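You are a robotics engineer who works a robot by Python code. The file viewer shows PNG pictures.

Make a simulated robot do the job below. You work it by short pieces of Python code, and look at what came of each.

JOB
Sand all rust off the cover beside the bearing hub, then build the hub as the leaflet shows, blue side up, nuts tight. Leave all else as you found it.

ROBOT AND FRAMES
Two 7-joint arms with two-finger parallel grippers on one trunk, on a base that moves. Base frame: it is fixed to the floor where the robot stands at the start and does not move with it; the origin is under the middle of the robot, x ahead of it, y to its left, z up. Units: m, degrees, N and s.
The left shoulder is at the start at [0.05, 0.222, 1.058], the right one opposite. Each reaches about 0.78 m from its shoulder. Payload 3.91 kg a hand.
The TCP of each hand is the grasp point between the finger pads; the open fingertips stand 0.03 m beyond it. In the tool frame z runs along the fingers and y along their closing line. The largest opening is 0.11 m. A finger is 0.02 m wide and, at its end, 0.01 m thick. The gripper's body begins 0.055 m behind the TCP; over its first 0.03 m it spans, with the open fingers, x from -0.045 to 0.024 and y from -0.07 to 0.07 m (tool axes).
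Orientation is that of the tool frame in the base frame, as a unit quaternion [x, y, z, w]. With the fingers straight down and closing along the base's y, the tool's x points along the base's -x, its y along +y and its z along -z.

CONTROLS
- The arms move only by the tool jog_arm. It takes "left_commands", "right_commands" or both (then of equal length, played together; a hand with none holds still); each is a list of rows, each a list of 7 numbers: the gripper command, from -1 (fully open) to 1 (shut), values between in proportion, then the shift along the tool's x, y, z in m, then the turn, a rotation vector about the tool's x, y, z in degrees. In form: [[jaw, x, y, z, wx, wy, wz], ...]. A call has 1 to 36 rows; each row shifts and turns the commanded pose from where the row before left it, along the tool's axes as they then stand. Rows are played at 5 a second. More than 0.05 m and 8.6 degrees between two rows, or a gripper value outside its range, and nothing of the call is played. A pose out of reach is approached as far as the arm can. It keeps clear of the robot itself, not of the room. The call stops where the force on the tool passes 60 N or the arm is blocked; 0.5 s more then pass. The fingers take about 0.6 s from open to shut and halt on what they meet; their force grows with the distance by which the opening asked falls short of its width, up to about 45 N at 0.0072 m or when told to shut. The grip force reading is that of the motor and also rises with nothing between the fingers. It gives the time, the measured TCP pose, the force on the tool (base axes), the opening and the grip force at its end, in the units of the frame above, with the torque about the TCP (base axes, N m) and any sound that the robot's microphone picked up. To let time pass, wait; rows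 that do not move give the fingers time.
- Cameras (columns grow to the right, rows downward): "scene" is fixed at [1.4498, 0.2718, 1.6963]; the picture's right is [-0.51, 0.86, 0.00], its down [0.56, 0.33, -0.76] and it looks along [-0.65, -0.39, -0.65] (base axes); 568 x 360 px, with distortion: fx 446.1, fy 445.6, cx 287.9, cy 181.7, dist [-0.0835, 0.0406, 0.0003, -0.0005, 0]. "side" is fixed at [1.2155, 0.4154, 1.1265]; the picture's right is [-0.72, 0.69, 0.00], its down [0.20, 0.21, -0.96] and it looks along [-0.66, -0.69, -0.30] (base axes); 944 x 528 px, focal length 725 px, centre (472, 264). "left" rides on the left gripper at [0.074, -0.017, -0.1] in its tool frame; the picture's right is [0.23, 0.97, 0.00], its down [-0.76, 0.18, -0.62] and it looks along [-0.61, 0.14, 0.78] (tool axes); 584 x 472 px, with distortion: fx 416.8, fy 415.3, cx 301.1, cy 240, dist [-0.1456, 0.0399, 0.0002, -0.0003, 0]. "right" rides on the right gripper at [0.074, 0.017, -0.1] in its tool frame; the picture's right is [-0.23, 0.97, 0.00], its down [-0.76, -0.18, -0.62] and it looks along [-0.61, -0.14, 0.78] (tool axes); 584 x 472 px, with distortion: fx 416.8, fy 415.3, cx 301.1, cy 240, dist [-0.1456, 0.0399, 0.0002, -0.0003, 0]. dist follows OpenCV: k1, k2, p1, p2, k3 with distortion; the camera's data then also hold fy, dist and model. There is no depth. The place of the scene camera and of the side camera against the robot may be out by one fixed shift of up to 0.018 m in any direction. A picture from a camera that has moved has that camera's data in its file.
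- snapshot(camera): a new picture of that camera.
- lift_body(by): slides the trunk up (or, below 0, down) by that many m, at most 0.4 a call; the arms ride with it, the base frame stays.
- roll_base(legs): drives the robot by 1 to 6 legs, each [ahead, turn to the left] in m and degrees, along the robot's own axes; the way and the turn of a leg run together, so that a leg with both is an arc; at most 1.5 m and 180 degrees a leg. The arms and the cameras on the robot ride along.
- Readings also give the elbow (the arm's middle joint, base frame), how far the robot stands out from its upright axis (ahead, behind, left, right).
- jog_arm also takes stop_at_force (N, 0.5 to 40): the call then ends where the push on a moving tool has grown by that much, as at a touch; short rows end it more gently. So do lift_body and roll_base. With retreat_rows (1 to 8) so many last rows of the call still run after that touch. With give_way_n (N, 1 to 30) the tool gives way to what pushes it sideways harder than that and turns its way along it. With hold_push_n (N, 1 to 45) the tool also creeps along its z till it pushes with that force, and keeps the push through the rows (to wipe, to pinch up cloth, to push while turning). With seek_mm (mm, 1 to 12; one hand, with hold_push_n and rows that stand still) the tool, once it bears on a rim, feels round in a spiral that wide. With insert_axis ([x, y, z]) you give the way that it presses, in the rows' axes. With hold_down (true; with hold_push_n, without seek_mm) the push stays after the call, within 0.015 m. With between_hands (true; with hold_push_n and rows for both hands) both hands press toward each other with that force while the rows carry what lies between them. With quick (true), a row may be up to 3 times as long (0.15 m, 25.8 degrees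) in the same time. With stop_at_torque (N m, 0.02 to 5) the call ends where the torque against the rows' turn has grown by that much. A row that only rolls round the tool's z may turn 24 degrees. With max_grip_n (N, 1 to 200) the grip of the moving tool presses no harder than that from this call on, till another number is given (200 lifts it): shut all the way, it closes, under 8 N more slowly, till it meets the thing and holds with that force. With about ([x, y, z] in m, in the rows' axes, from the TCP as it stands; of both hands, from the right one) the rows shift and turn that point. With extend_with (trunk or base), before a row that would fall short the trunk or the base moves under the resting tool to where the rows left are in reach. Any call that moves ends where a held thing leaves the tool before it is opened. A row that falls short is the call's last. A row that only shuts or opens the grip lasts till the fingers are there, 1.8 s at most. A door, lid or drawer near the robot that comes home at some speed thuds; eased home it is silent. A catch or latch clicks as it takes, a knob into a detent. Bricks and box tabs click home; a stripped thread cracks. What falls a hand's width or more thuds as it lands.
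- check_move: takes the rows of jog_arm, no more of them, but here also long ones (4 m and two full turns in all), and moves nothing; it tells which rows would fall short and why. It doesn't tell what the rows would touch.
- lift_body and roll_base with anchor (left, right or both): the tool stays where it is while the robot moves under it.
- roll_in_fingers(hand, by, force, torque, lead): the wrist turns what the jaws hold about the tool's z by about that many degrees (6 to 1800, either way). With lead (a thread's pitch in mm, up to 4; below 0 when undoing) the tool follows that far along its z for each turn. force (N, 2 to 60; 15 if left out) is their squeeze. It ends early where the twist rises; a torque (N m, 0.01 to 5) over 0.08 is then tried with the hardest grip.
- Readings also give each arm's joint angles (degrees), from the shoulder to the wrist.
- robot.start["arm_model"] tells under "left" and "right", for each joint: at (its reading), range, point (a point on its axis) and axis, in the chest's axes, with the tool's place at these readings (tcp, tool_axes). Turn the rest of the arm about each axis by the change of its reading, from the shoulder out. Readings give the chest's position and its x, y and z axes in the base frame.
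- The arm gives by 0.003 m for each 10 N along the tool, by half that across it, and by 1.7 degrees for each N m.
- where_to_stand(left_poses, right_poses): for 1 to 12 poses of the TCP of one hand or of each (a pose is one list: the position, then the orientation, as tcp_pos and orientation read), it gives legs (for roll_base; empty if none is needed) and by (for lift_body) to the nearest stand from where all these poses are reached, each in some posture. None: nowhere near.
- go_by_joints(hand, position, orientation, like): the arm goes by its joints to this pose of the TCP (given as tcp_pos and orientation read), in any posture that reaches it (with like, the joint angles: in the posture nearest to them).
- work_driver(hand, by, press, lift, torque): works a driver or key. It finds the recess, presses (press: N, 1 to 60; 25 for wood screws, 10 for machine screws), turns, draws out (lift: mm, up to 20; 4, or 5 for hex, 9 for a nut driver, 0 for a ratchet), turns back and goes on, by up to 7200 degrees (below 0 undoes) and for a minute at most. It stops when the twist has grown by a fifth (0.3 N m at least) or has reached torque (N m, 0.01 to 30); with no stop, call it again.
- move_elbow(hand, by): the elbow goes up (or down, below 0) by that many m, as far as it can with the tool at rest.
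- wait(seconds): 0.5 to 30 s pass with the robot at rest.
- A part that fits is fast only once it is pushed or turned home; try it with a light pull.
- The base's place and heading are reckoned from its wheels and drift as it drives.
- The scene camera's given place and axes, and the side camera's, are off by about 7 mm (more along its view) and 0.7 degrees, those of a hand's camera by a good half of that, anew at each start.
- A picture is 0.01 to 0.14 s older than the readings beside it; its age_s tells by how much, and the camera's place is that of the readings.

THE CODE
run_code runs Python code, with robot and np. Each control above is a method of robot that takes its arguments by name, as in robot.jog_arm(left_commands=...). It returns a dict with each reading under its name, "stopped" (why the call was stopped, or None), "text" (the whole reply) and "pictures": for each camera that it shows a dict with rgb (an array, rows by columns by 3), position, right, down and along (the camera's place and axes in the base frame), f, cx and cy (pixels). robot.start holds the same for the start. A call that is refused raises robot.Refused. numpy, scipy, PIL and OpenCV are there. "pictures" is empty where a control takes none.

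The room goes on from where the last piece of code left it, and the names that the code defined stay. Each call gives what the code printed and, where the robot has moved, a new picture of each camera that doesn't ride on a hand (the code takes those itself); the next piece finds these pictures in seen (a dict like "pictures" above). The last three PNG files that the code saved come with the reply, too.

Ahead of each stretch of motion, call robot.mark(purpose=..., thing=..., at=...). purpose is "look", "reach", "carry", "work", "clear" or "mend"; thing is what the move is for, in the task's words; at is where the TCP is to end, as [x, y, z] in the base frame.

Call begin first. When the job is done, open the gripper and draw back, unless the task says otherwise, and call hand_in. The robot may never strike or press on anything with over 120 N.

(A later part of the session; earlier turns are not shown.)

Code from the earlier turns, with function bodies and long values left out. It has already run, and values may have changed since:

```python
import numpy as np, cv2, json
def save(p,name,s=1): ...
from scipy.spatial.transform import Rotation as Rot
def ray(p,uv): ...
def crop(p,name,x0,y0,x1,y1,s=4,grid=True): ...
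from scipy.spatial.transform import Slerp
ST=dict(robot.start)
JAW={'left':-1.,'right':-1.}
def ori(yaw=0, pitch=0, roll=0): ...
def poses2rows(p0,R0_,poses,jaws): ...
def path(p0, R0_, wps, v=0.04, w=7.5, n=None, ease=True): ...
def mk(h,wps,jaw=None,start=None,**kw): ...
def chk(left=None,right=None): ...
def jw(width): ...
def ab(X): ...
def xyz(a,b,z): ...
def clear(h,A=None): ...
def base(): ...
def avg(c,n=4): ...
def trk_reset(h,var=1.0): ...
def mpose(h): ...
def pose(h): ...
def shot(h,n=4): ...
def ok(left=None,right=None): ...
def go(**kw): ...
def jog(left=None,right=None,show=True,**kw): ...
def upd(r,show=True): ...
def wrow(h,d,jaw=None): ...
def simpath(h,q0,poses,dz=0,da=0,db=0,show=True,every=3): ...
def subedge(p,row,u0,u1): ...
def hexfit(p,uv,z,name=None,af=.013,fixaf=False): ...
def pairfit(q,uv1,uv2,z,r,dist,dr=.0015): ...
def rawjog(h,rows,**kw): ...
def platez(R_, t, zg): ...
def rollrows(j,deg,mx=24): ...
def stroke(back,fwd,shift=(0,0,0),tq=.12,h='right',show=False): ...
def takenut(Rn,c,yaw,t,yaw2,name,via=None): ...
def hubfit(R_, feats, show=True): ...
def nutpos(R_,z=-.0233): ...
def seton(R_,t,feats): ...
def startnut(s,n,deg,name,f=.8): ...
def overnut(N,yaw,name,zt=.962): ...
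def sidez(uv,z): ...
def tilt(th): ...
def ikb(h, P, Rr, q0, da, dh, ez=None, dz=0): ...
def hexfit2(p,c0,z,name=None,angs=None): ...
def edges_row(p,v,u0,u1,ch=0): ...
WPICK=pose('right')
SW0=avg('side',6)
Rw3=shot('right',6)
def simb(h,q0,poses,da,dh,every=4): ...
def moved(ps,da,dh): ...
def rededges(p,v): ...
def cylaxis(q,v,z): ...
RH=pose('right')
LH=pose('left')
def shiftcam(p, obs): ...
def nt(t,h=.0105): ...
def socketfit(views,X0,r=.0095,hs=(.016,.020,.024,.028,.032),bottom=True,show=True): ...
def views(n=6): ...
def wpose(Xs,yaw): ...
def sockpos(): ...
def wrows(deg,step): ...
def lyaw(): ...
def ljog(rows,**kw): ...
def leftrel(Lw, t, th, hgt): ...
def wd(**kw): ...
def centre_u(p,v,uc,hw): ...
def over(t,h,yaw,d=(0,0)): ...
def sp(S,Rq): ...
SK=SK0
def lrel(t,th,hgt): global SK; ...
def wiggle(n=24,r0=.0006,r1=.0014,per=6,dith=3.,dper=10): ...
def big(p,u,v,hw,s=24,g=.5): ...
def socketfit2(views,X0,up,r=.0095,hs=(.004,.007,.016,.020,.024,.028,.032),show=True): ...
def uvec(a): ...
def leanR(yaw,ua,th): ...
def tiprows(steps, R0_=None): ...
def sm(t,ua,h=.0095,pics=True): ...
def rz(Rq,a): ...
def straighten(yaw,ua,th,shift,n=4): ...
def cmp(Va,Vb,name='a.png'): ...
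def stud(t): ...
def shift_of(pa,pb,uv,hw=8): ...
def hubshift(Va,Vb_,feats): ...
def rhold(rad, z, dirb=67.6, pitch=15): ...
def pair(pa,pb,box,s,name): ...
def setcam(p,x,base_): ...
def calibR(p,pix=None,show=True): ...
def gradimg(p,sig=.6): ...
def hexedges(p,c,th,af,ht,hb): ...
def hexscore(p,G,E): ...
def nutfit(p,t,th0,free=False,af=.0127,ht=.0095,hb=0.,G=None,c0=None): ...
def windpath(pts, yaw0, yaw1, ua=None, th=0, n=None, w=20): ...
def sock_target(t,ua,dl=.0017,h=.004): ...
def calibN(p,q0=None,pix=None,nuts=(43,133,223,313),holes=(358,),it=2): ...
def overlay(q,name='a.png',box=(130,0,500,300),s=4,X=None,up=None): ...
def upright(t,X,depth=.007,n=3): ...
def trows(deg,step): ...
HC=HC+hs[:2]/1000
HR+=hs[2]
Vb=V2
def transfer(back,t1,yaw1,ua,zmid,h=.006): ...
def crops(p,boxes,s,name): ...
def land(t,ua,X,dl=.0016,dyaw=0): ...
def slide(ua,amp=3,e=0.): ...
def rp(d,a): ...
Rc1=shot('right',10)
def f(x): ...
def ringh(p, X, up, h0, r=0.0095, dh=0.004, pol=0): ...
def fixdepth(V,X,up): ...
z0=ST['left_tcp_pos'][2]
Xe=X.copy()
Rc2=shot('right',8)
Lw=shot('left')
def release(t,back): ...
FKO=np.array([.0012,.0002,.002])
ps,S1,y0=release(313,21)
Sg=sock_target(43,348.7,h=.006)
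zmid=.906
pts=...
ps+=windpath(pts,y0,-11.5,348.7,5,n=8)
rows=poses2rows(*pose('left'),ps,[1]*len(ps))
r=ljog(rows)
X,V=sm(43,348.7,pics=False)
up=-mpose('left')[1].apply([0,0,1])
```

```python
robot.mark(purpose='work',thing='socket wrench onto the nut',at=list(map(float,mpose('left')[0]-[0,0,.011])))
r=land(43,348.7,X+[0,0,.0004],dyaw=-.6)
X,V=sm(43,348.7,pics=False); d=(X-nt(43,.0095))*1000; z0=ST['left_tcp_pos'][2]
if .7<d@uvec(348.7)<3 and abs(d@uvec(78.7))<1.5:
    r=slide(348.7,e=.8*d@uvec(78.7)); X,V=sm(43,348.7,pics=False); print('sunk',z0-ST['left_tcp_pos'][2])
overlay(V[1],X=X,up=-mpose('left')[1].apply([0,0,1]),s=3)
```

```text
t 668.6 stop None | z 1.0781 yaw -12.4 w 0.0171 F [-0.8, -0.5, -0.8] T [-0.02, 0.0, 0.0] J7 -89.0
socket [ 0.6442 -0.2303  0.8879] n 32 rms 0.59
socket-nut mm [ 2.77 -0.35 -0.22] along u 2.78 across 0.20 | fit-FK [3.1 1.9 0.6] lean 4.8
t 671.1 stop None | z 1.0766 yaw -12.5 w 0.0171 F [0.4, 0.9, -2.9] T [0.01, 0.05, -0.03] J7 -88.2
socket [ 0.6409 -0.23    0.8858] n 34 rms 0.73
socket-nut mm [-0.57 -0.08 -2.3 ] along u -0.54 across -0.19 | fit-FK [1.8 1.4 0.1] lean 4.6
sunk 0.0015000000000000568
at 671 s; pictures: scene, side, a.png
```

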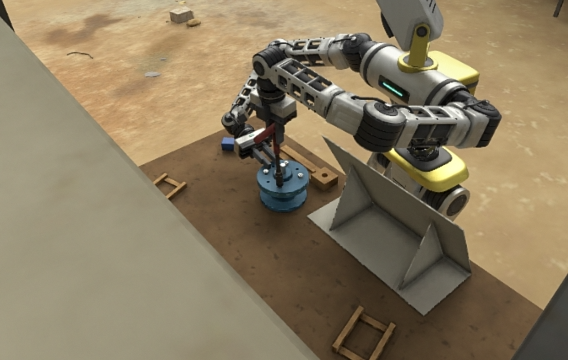

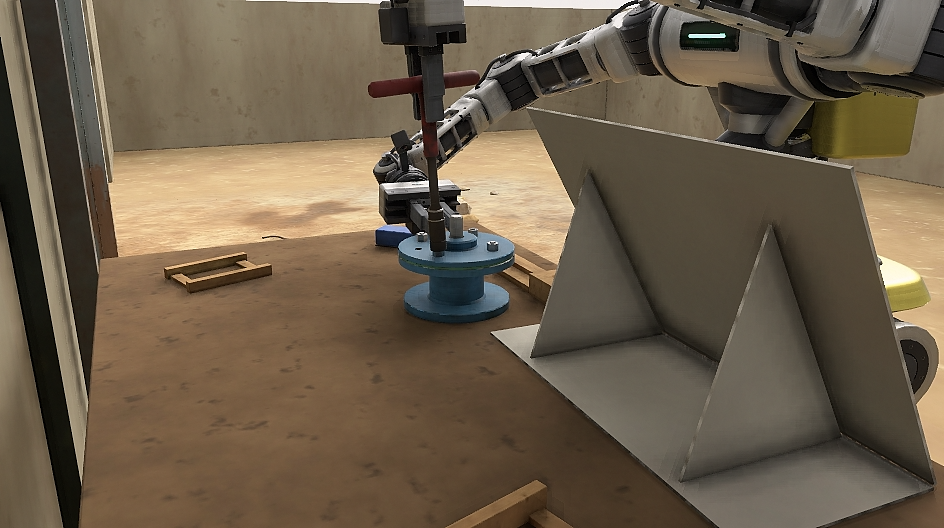

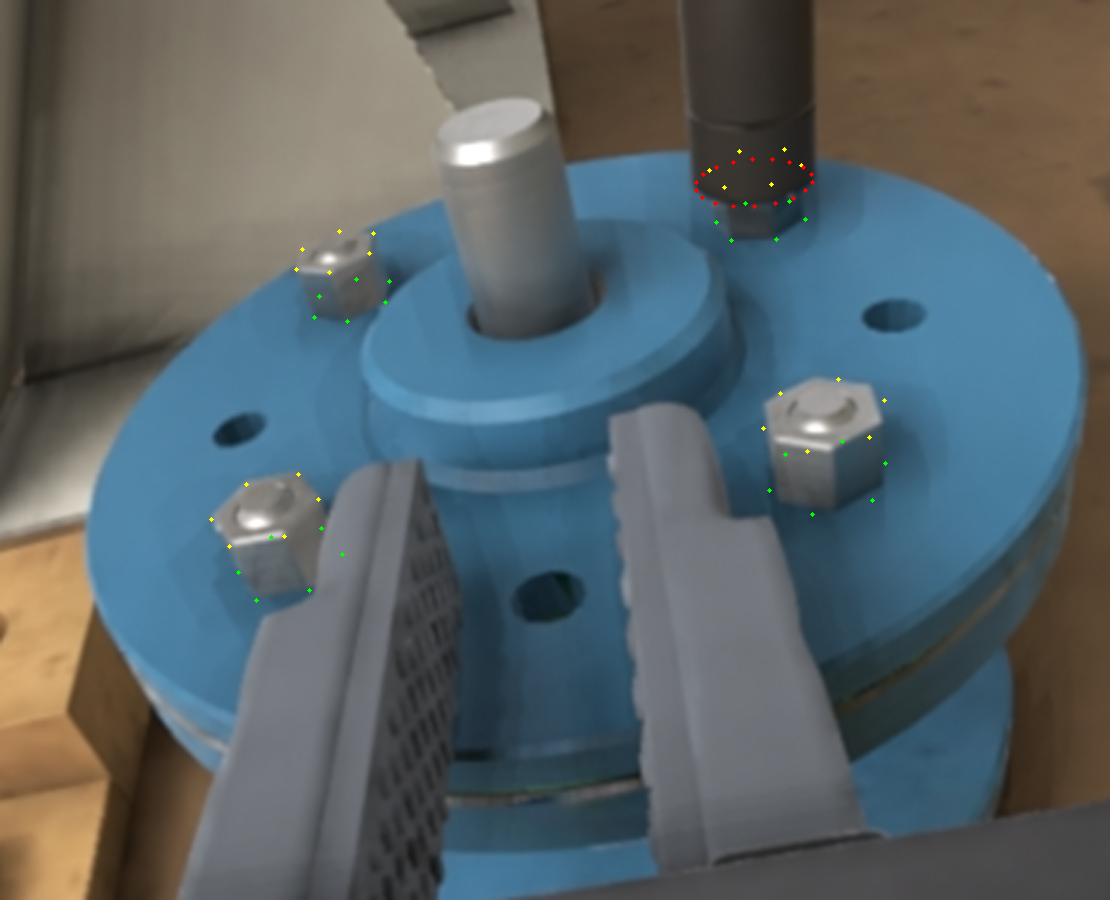

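```python
r=upright(43,X,depth=.0068,n=4); X,V=sm(43,348.7,pics=False)
assert X[2]-nt(43,.0095)[2]<-.0045 and ST['left_contact_force'][2]<4
robot.mark(purpose='work',thing='tighten the nut',at=list(map(float,mpose('left')[0])))
r=ljog(trows(55,5),stop_at_torque=1.6); print(clear('left'),ST['right_contact_force'],r.get('right_still pressing with'))
Rc3=shot('right',8); pair(V[1],Rc3,(340,20,420,100),9,'a.png')
print('LH',LH[0],LH[1].as_quat(),'RH',RH[0],RH[1].as_matrix().round(2),'WPICK',WPICK[0],WPICK[1].as_matrix().round(2))
```

```text
t 672.3 stop None | z 1.0709 yaw -12.5 w 0.0171 F [2.4, 0.5, -1.1] T [0.09, -0.35, 0.05] J7 -83.4
socket [ 0.6417 -0.2286  0.8792] n 38 rms 0.57
socket-nut mm [ 0.19  1.35 -8.91] along u -0.08 across 1.36 | fit-FK [ 2.6  2.4 -0.2] lean 0.1
STOP: stopped in row 6 (left hand): the torque grew by the amount asked; the commanded pose is now the measured one
t 674.6 stop stopped in row 6 (left hand): the torque grew by the amount asked; the commanded pose is now the measured one | z 1.0728 yaw -37.7 w 0.0242 F [-0.2, 1.0, -1.5] T [-0.05, -0.01, 1.15] J7 -108.6
[0.134, 0.161, 0.111] [-0.3, -0.2, 34.6] 36
LH [ 0.67944024 -0.25105647  1.10001659] [-4.64159238e-01 -8.85750826e-01  1.04270546e-03  7.67622058e-04] RH [ 0.66247312 -0.2707256   1.01495885] [[-0.    0.76  0.65]
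 [ 0.   -0.65  0.76]
 [ 1.    0.   -0.  ]] WPICK [ 0.91697368 -0.34376067  0.83296763] [[-0.35 -0.9   0.24]
 [-0.94  0.34 -0.09]
 [-0.   -0.26 -0.97]]
at 675 s; pictures: scene, side, a.png
```

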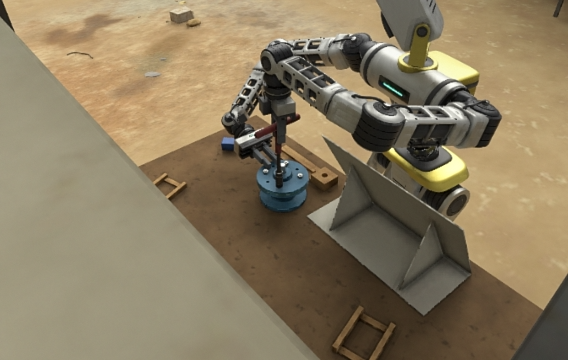

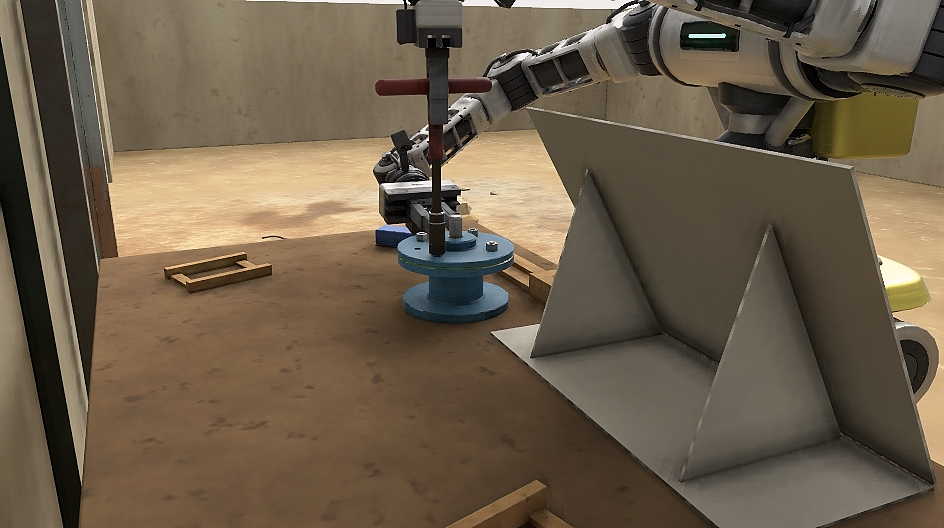

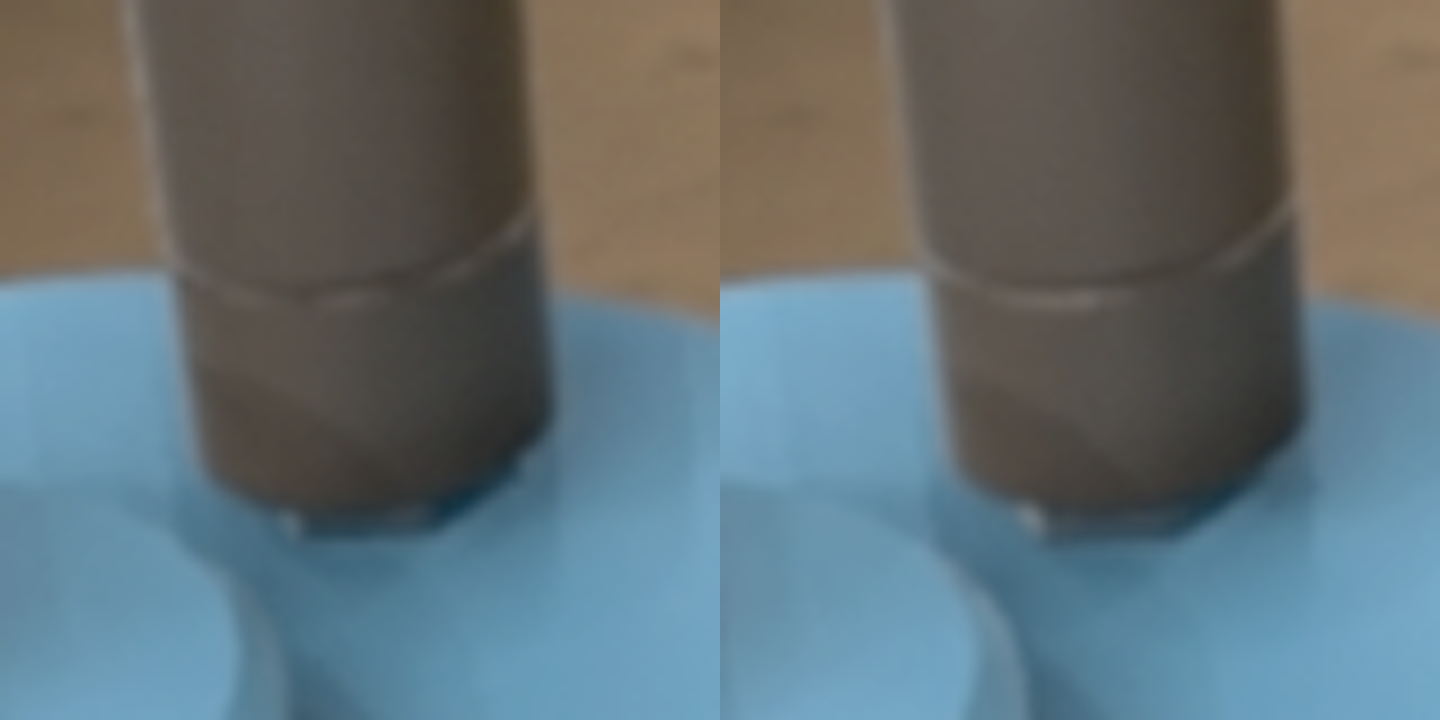

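```python
V2=views(6); hs=hubshift(Vb,V2,[(0,nt(358,0)),(0,np.r_[HC,.912]),(0,nt(223,.006)),(0,nt(133,.006)),(0,nt(313,.006))]); HC=HC+hs[:2]/1000; HR+=hs[2]; Vb=V2
FKO=np.array([.002,.0015,.001])
ps,S1,y0=release(43,23)
ps+=path(*ps[-1],[(ps[-1][0]*.75+LH[0]*.25+[0,0,.007],ori(y0*.75-55.3*.25)),LH],v=.02)
trk_reset('right'); Pr,Rr_=pose('right'); Rcmd=Rr_*Rot.from_euler('y',-2,degrees=True); Pcmd=Pr-[0,0,.016]
PRE=(RH[0]-RH[1].apply([0,0,.05]),RH[1])
pr=[(Pcmd,Rcmd)]*4+[(Pcmd+[0,0,.012],Rcmd),(Pcmd+[0,0,.03],Rcmd)]
pr+=path(*pr[-1],[(Pr+[.012,-.004,.07],Slerp([0,1],Rot.concatenate([Rcmd,RH[1]]))(.5)),PRE],v=.025)
n=max(len(ps),len(pr)); ps+=[ps[-1]]*(n-len(ps)); pr+=[pr[-1]]*(n-len(pr))
rows=poses2rows(*pose('left'),ps,[1]*n); rr=poses2rows(Pcmd,Rcmd,pr,[JAW['right']]*7+[jw(.034)]*(n-7)); JAW['right']=jw(.034)
print(n,np.round([np.r_[a[0]+a[1].apply(SK),b[0]] for a,b in zip(ps,pr)],3)); ok(left=rows,right=rr)
robot.mark(purpose='carry',thing='socket wrench, to hand it over and lay it back',at=list(map(float,LH[0])))
r=robot.jog_arm(left_commands=rows,right_commands=rr); upd(r,False); trk_reset('left'); trk_reset('right')
print(r['stopped'],mpose('left')[0]-LH[0],(mpose('left')[1]*LH[1].inv()).as_rotvec(degrees=True),mpose('right')[0]-PRE[0],(mpose('right')[1]*RH[1].inv()).as_rotvec(degrees=True),ST['left_gripper_width'],ST['left_contact_force'])
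Rd=shot('right',6); save(Rd,'a.png',1.5); Lw=shot('left'); save(Lw,'b.png',1.5)
```

```text
hub shift mm, deg [ 1.16 -0.01 -0.47] res [ 0.1  0.1  0.   0.   0.3 -0.3 -0.  -0.  -0.5  0.1]
13 [[ 0.638 -0.232  0.881  0.562 -0.318  0.879]
 [ 0.64  -0.232  0.881  0.562 -0.318  0.879]
 [ 0.641 -0.232  0.881  0.562 -0.318  0.879]
 [ 0.641 -0.232  0.881  0.562 -0.318  0.879]
 [ 0.641 -0.232  0.886  0.562 -0.318  0.891]
 [ 0.641 -0.232  0.893  0.562 -0.318  0.909]
 [ 0.644 -0.233  0.898  0.563 -0.32   0.921]
 [ 0.65  -0.237  0.904  0.567 -0.321  0.944]
 [ 0.657 -0.24   0.906  0.574 -0.322  0.963]
 [ 0.663 -0.243  0.907  0.584 -0.321  0.981]
 [ 0.669 -0.246  0.908  0.599 -0.317  0.996]
 [ 0.676 -0.25   0.908  0.619 -0.312  1.009]
 [ 0.679 -0.251  0.909  0.63  -0.309  1.015]]
None [ 0.00085976 -0.00054353 -0.00041659] [0.27288586 0.0164316  0.02908458] [-0.00038469 -0.00048256 -0.00148895] [-0.56509697  0.4527851  -0.0483289 ] 0.0171 [0.5, -0.2, -2.5]
at 678 s; pictures: scene, side, a.png, b.png
```

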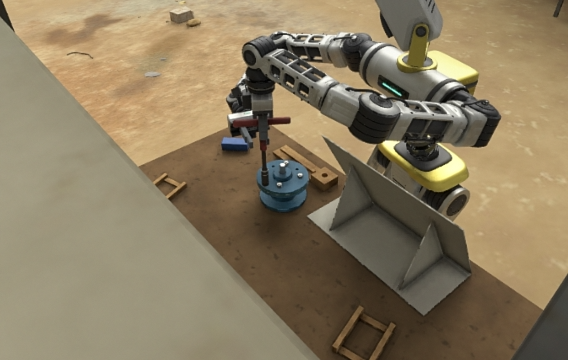

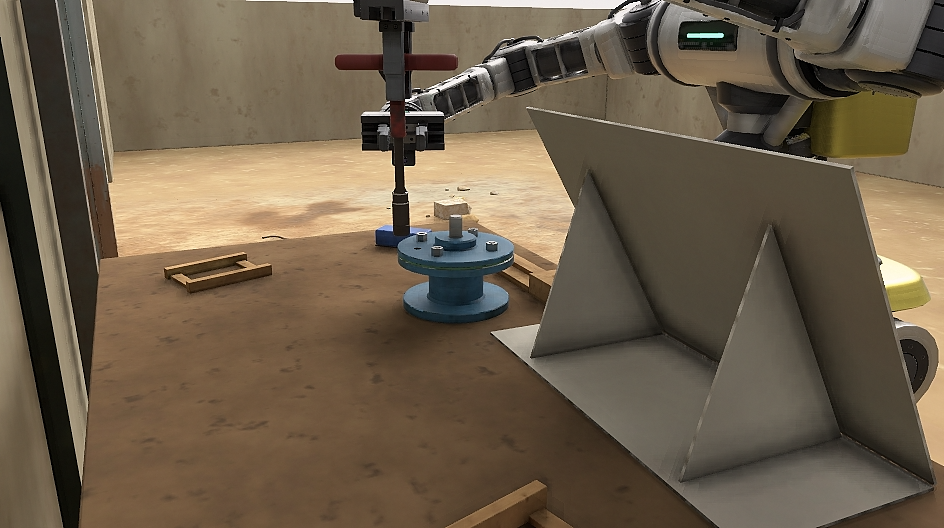

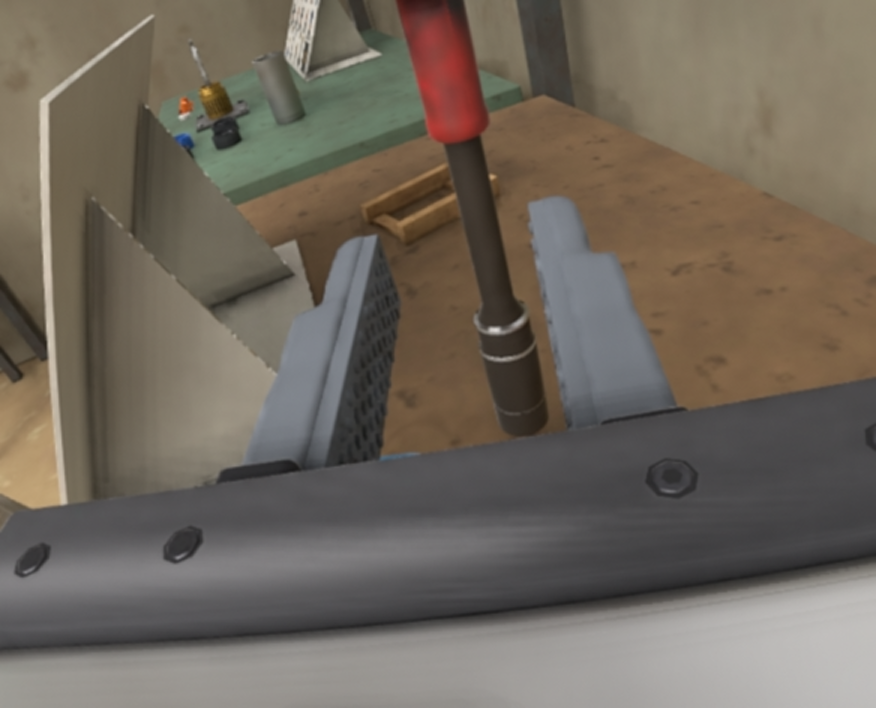

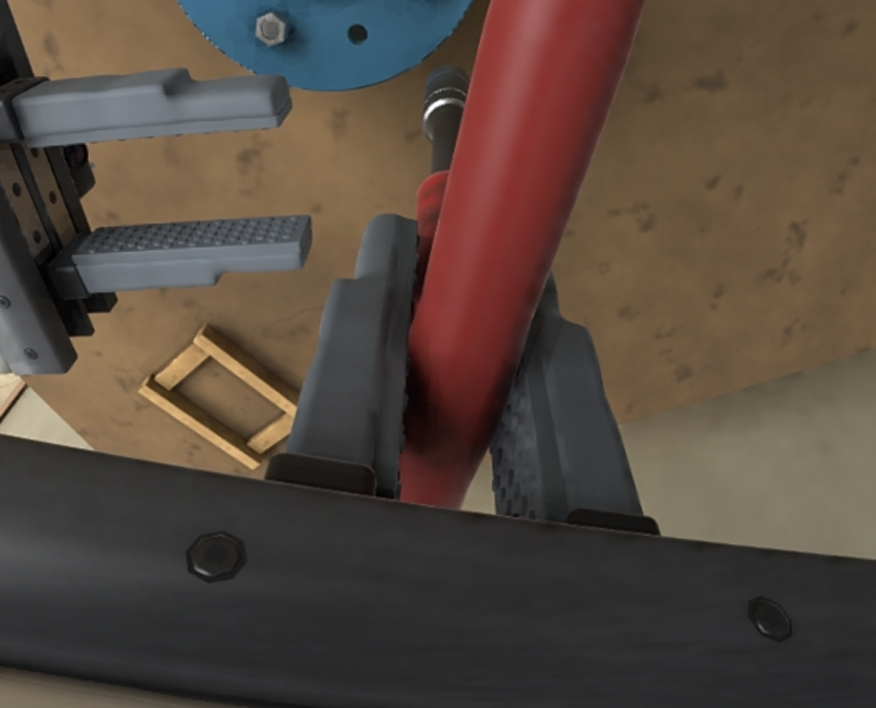

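```python
def intool(p,uv,zt):
    o=p['R'].inv().apply(np.array(p['position'])-p['P']); d=p['R'].inv().apply(ray(p,uv)); return (o+d*(zt-o[2])/d[2]).round(4)
Pl,Rl=mpose('left'); Pr,Rr_=mpose('right'); sh=Rr_.inv().apply(Pl+Rl.apply([0,0,.085])-Pr); print('FK shank',sh.round(4))
for uv in[(463,145),(497,300)]: print(intool(Rd,np.array(uv)/1.5,sh[2]))
print('sleeve end (front lip)',intool(Rd,np.array((459,143))/1.5,sh[2]-.008))
print('old grip: sleeve end',intool(Rw3 if False else Rd,np.array((459,143))/1.5,sh[2]-.008)); crop(Rw3,'a.png',200,60,420,320,3)
print(intool(Rw3,(296,152),.016))
```

```text
FK shank [0.0021 0.0007 0.0768]
[0.0097 0.0031 0.0768]
[-0.045   0.0027  0.0768]
sleeve end (front lip) [0.0132 0.0027 0.0688]
old grip: sleeve end [0.0132 0.0027 0.0688]
[ 0.0145 -0.0005  0.016 ]
at 678 s; pictures: a.png
```

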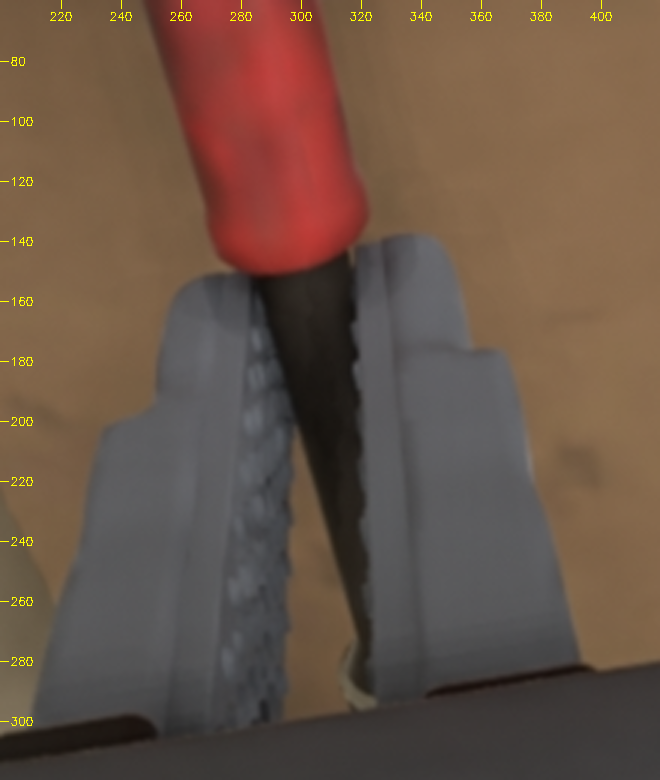

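```python
robot.mark(purpose='reach',thing='socket wrench, taken over by the right hand',at=list(map(float,RH[0])))
rr=[[jw(.034),0,.0005,.010,0,0,0],[jw(.034),0,.0008,.018,0,0,0],[jw(.03),0,.0005,.016,0,0,0],[jw(.026),0,0,.0085,0,0,0]]
r=robot.jog_arm(right_commands=rr); upd(r,False); print(r['stopped'],ST['right_contact_force'],ST['left_contact_force'])
r=robot.jog_arm(right_commands=[[1,0,0,0,0,0,0]],max_grip_n=200); upd(r,False); JAW['right']=1; trk_reset('right'); trk_reset('left')
print(r['stopped'],ST['right_gripper_width'],ST['right_grasp_force'],ST['right_contact_force'],ST['left_contact_force'],ST['left_ft_torque'])
Rd2=shot('right',6); save(np.hstack([Rw3['rgb'],Rd2['rgb']]),'a.png',1.4)
t=robot.check_move(right_commands=poses2rows(*pose('right'),[(xyz(.83,-.09,1.0),Slerp([0,1],Rot.concatenate([RH[1],WPICK[1]]))(.6)),(WPICK[0]+[0,0,.04],WPICK[1]),WPICK],[1]*3))['text']; print(t)
print(robot.where_to_stand(right_poses=[[*map(float,WPICK[0]),*map(float,WPICK[1].as_quat())]])['text'])
```

```text
None [0.5, 0.0, 1.0] [0.3, -0.4, -1.6]
None 0.0104 45.1 [2.1, -1.7, -1.1] [-3.0, 2.0, -2.6] [0.06, 0.02, -0.01]
right hand would fall short: row 2, 3 (row 2: the arm would meet the other arm; short by 0.037 m and 11.0 degrees; no clear posture reaches the last pose from here; it does with the base 0.2 m ahead and 0.0 to the left; with extend_with the robot looks for a place from which the rows are in reach)
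legs: [[-0.075, 0.0], [0.0, 60.0]]
by: -0.1
at 680 s; pictures: scene, side, a.png
```

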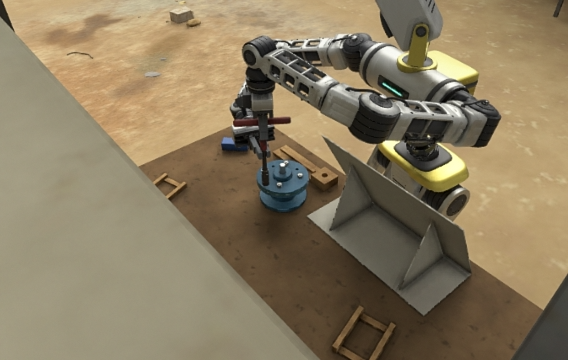

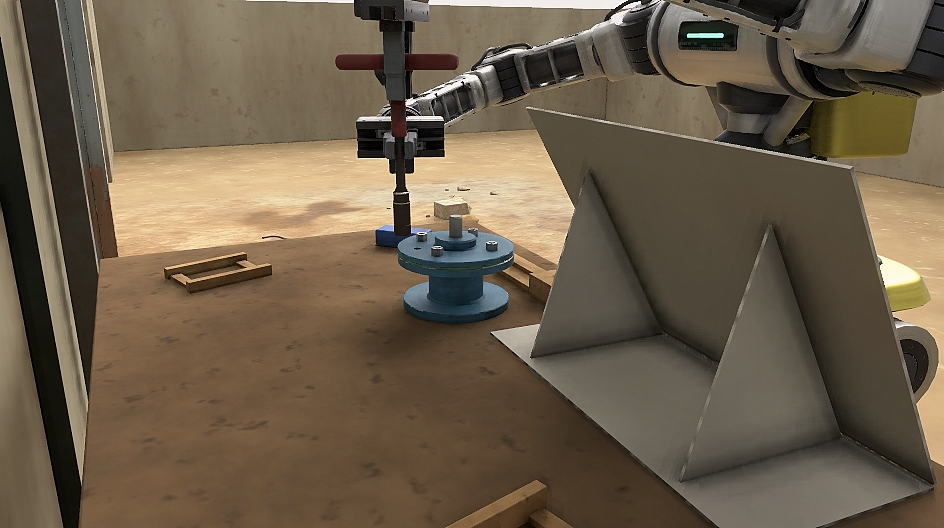

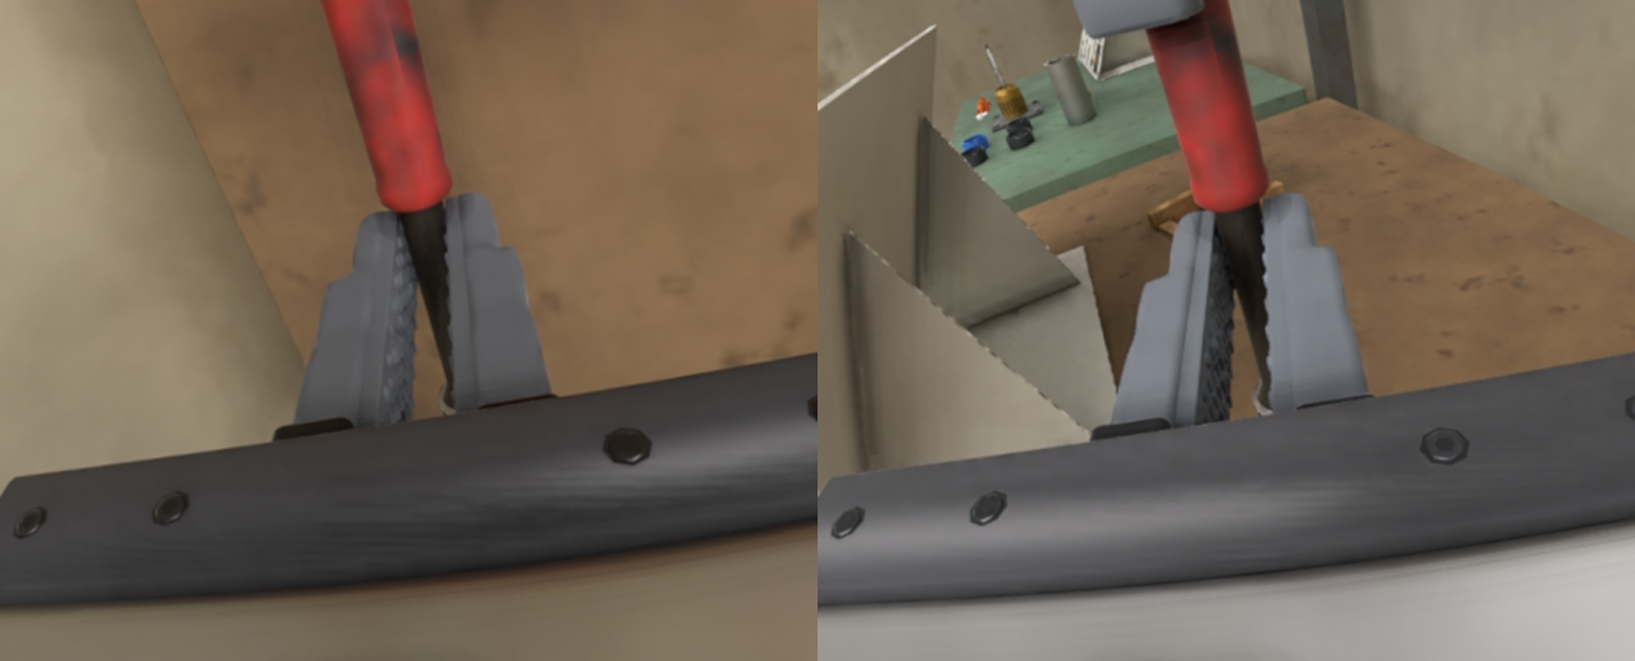

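```python
x,y,t=ST['robot x, y, heading']; B0=np.array([x,y,0]); LEG=(.026,10.)
B1=B0+uvec(t+LEG[1]/2)*LEG[0]; Rz=Rot.from_euler('z',LEG[1],degrees=True); print(ab(B1))
T1=(WPICK[0]+[0,0,.07],WPICK[1]); T0=(B0+Rz.inv().apply(T1[0]-B1),Rz.inv()*T1[1]); print(ab(T0[0]))
Pl,Rl=pose('left'); Pr,Rr_=pose('right')
ps=[(Pl,Rl)]*2+path(Pl,Rl,[(Pl+[0,0,.065],Rl),(xyz(.62,.16,1.24),ori(-35))],v=.035)
sl=Slerp([0,1],Rot.concatenate([Rr_,T0[1]]))
pr=[(Pr,Rr_)]*6+path(Pr,Rr_,[(xyz(.83,-.07,1.0),sl(.5)),T0],v=.035)
n=max(len(ps),len(pr)); ps+=[ps[-1]]*(n-len(ps)); pr+=[pr[-1]]*(n-len(pr))
rows=poses2rows(Pl,Rl,ps,[jw(.05)]*n); rr=poses2rows(Pr,Rr_,pr,[1]*n); JAW['left']=jw(.05)
def wpts(P_,R_): 
    b=R_.apply([0,np.cos(np.radians(15)),np.sin(np.radians(15))])
    return [P_+R_.apply([-.107,0,.024]),P_+R_.apply([.095,0,.024])+b*.07,P_+R_.apply([.095,0,.024])-b*.07]
for a,b in list(zip(ps,pr))[4::2]: print(ab(a[0]).round(3),'|',ab(b[0]).round(3),[ab(w).round(3) for w in wpts(*b)])
chk(left=rows,right=rr)
print(simpath('left',ST['left_joint angles'],ps,show=False)[1:],simpath('right',ST['right_joint angles'],pr,every=4)[1:])
```

```text
[0.3154 0.1465 0.    ]
[ 0.9174 -0.1135  0.903 ]
[0.724 0.002 1.17 ] | [ 0.717 -0.021  1.013] [array([0.725, 0.   , 0.906]), array([ 0.796, -0.003,  1.107]), array([0.657, 0.009, 1.108])]
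[0.711 0.023 1.203] | [ 0.723 -0.023  1.013] [array([ 0.727, -0.   ,  0.906]), array([ 0.806, -0.011,  1.104]), array([0.668, 0.008, 1.111])]
[0.679 0.071 1.227] | [ 0.745 -0.032  1.012] [array([ 0.736, -0.002,  0.908]), array([ 0.843, -0.043,  1.088]), array([ 7.13e-01, -1.00e-03,  1.12e+00])]
[0.633 0.14  1.239] | [ 0.767 -0.042  1.011] [array([ 0.746, -0.001,  0.911]), array([ 0.872, -0.075,  1.068]), array([ 0.759, -0.014,  1.124])]
[0.62 0.16 1.24] | [ 0.787 -0.051  1.008] [array([0.759, 0.001, 0.916]), array([ 0.892, -0.106,  1.044]), array([ 0.803, -0.032,  1.122])]
[0.62 0.16 1.24] | [ 0.807 -0.059  1.005] [array([0.774, 0.004, 0.922]), array([ 0.904, -0.135,  1.019]), array([ 0.844, -0.053,  1.116])]
[0.62 0.16 1.24] | [ 0.826 -0.068  1.001] [array([0.792, 0.007, 0.928]), array([ 0.908, -0.16 ,  0.994]), array([ 0.88 , -0.078,  1.104])]
[0.62 0.16 1.24] | [ 0.843 -0.076  0.995] [array([0.813, 0.009, 0.933]), array([ 0.905, -0.181,  0.969]), array([ 0.911, -0.104,  1.086])]
[0.62 0.16 1.24] | [ 0.86  -0.084  0.983] [array([0.837, 0.01 , 0.932]), array([ 0.897, -0.195,  0.941]), array([ 0.935, -0.131,  1.059])]
[0.62 0.16 1.24] | [ 0.877 -0.092  0.966] [array([0.864, 0.008, 0.925]), array([ 0.885, -0.204,  0.912]), array([ 0.953, -0.158,  1.025])]
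[0.62 0.16 1.24] | [ 0.892 -0.1    0.945] [array([0.892, 0.004, 0.913]), array([ 0.871, -0.206,  0.885]), array([ 0.964, -0.183,  0.987])]
[0.62 0.16 1.24] | [ 0.907 -0.108  0.922] [array([ 0.92 , -0.002,  0.896]), array([ 0.857, -0.203,  0.86 ]), array([ 0.968, -0.205,  0.946])]
[0.62 0.16 1.24] | [ 0.917 -0.114  0.903] [array([ 0.942, -0.009,  0.88 ]), array([ 0.847, -0.198,  0.844]), array([ 0.967, -0.219,  0.915])]
every row is in reach
    3 [  64.   60.  -82.  105.   -3.   35. -106.] 0.0 elb [ 0.41 -0.35  1.07] [0.344, 0.292, 0.163]
    7 [  64.   60.  -81.  106.    1.   27. -102.] 0.0 elb [ 0.41 -0.35  1.07] [0.344, 0.287, 0.179]
    11 [ 64.  60. -80. 111.  12.   1. -91.] 0.0 elb [ 0.41 -0.35  1.07] [0.344, 0.263, 0.219]
    15 [ 69.  54. -80. 111.  26. -26. -80.] 0.0 elb [ 0.44 -0.34  1.08] [0.344, 0.232, 0.226]
    19 [ 75.  44. -78. 102.  40. -50. -69.] 0.0 elb [ 0.49 -0.31  1.08] [0.338, 0.22, 0.22]
    23 [ 77.  32. -77.  82.  53. -66. -61.] 0.0 elb [ 0.53 -0.26  1.09] [0.317, 0.246, 0.248]
    27 [ 79.  14. -74.  44.  65. -76. -62.] 0.0 elb [ 0.58 -0.18  1.09] [0.26, 0.25, 0.316]
    28 [ 80.  10. -74.  36.  66. -76. -64.] 0.0 elb [ 0.59 -0.16  1.09] [0.244, 0.239, 0.327]
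(array([0.141, 0.166, 0.151]), np.float64(0.0), 0) (array([0.244, 0.219, 0.163]), np.float64(32.2), 0)
at 680 s; pictures: scene, side
```

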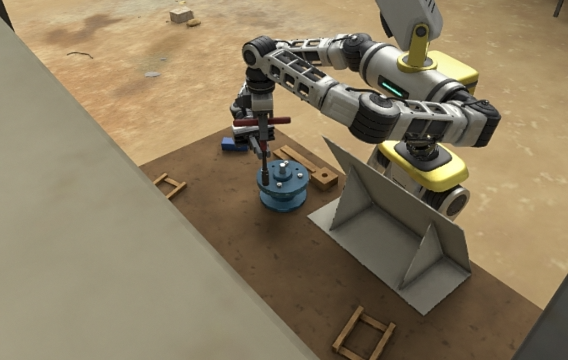

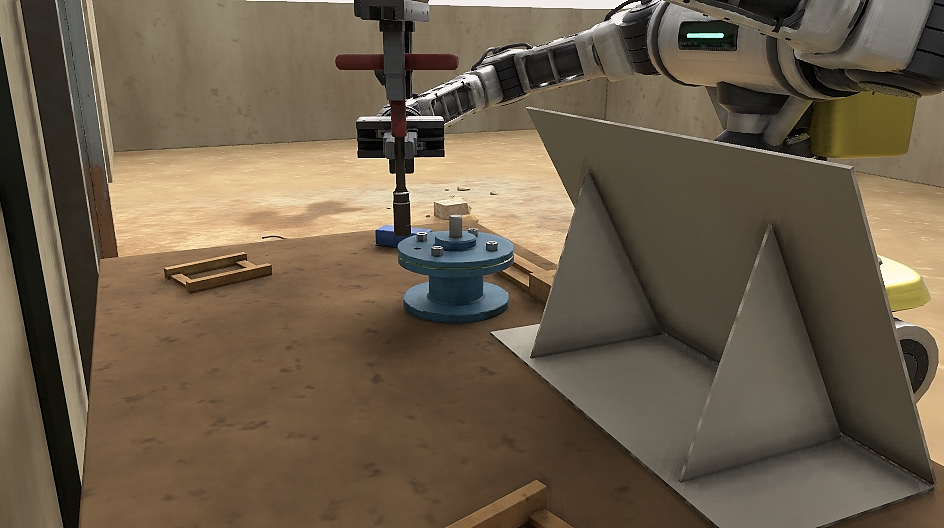

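```python
bt=mpose('right')[1].inv().apply(mpose('left')[1].apply([1,0,0])); st_=mpose('right')[1].inv().apply(mpose('left')[1].apply([0,0,1]))
print('bar at the end',ab(WPICK[1].apply(bt)),'shank',ab(WPICK[1].apply(st_)))
assert abs(WPICK[1].apply(bt)[2])<.05
robot.mark(purpose='carry',thing='socket wrench back to its place',at=list(map(float,T0[0])))
r=robot.jog_arm(left_commands=rows,right_commands=rr); upd(r,False); trk_reset('left'); trk_reset('right')
print(r['stopped'],ab(mpose('right')[0]),ST['right_gripper_width'],ST['right_contact_force'],ST['right_joint angles'],ab(mpose('left')[0]),clear('left'),clear('right'),ST['chest position'],ST['stands out'])
Rd3=shot('right',4); save(Rd3,'a.png',1.3)
```

```text
bar at the end [ 1.     -0.0049  0.0019] shank [ 0.005   0.9999 -0.0132]
None [ 0.9189 -0.1146  0.9042] 0.0103 [0.0, -0.2, -1.1] [79.1, 10.3, -71.8, 36.4, 64.6, -76.7, -64.6] [0.6196 0.1616 1.2387] [0.211, 0.271, 0.176] [0.245, 0.24, 0.327] [0.3225, 0.0377, 1.1399] [0.702, 0.293, 0.391, 0.325]
at 687 s; pictures: scene, side, a.png
```

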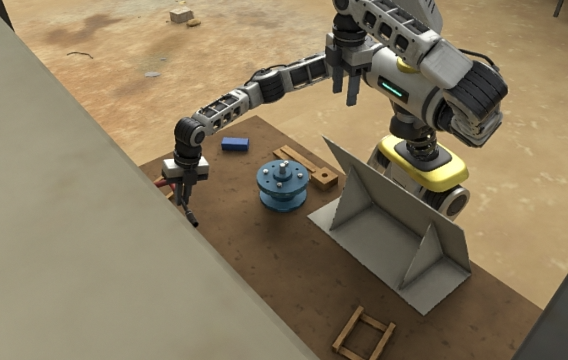

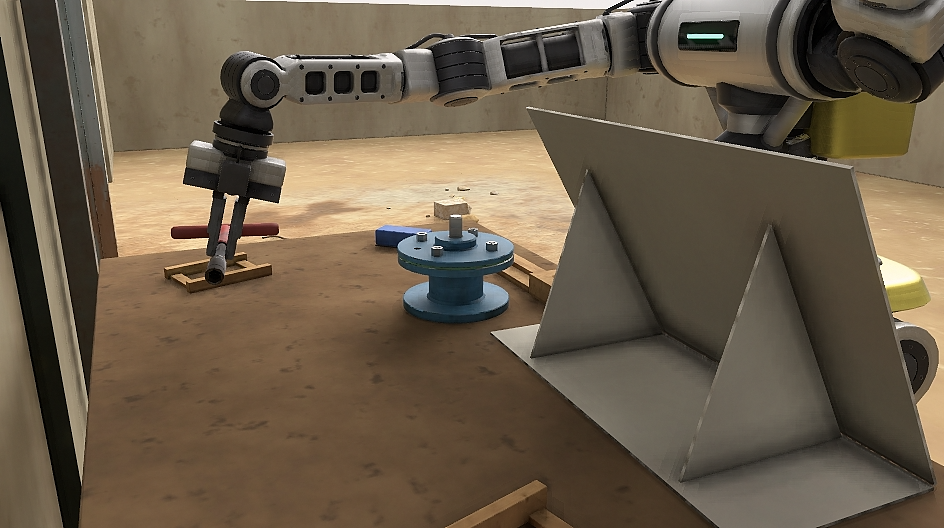

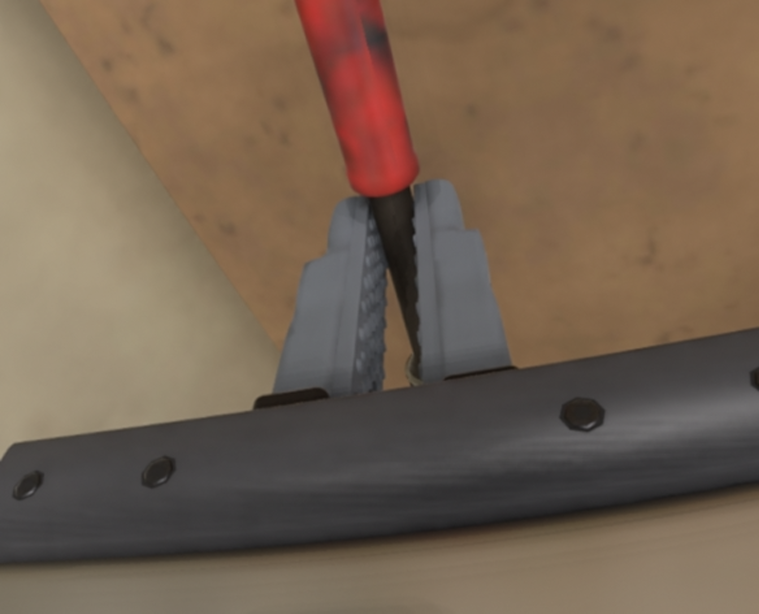

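```python
rr=mk('right',[(WPICK[0]+[0,0,.03],WPICK[1]),WPICK],jaw=1,v=.03); t=robot.check_move(right_commands=rr)['text']; print(t)
if 'every row is in reach' not in t:
    robot.mark(purpose='carry',thing='socket wrench back to its place',at=list(map(float,T1[0])))
    r=robot.roll_base(legs=[[.023,10.]]); upd(r,False); trk_reset('right'); trk_reset('left')
    print(r['stopped'],base(),ab(mpose('right')[0]),ab(WPICK[0]),ST['chest position'],clear('left'),clear('right'))
    rr=mk('right',[(WPICK[0]+[0,0,.02],WPICK[1]),WPICK],jaw=1,v=.03); chk(right=rr)
```

```text
right hand would fall short: row 2, 3, 4, 5, 6 (row 2: joint 4 at its end (1 is at the shoulder); short by 0.021 m and 1.0 degrees; no clear posture reaches the last pose from here; it does with the base 0.1 m ahead and 0.0 to the left and the trunk moved by -0.15; with extend_with the robot looks for a place from which the rows are in reach)
None (array([0.3122, 0.1466]), 0.5999999999999979) [ 9.770e-01 -8.000e-04  9.047e-01] [ 0.9793 -0.0026  0.833 ] [0.3441, 0.0275, 1.1411] [0.227, 0.276, 0.18] [0.19, 0.2, 0.336]
every row is in reach
at 689 s; pictures: scene, side
```

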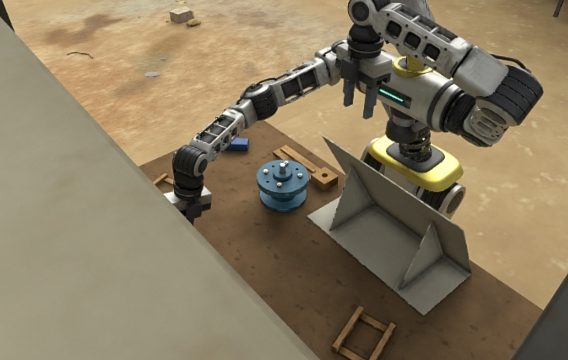

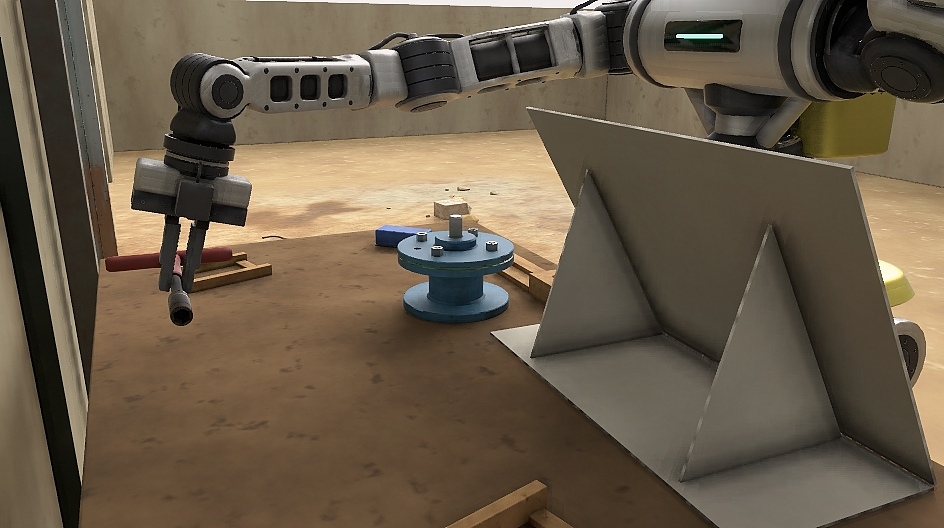

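```python
robot.mark(purpose='carry',thing='socket wrench back to its place',at=list(map(float,WPICK[0])))
rr=mk('right',[(WPICK[0]+[0,0,.009],WPICK[1])],jaw=1,v=.025); r=go(right=rr,show=False)
r=jog(right=[wrow('right',[0,0,-.002],1)]*7,show=False,stop_at_force=3.5); trk_reset('right')
print(r['stopped'],mpose('right')[0]-WPICK[0],ST['right_contact_force'],ST['right_ft_torque'],ST['right_gripper_width'])
Sh=avg('side',4); save(np.hstack([cv2.resize(np.asarray(p['rgb'])[240:420,80:280],None,fx=4,fy=4,interpolation=cv2.INTER_CUBIC) for p in(SW0,Sh)]),'a.png')
```

```text
stopped in row 7 (right hand): the force on the tool changed by as much as was asked; the commanded pose now lies on the row's line, as far along as the tool got [ 1.32631953e-03 -3.93275733e-05  4.32372525e-04] [-0.9, -1.1, 0.0] [0.14, -0.01, 0.0] 0.0103
at 692 s; pictures: scene, side, a.png
```

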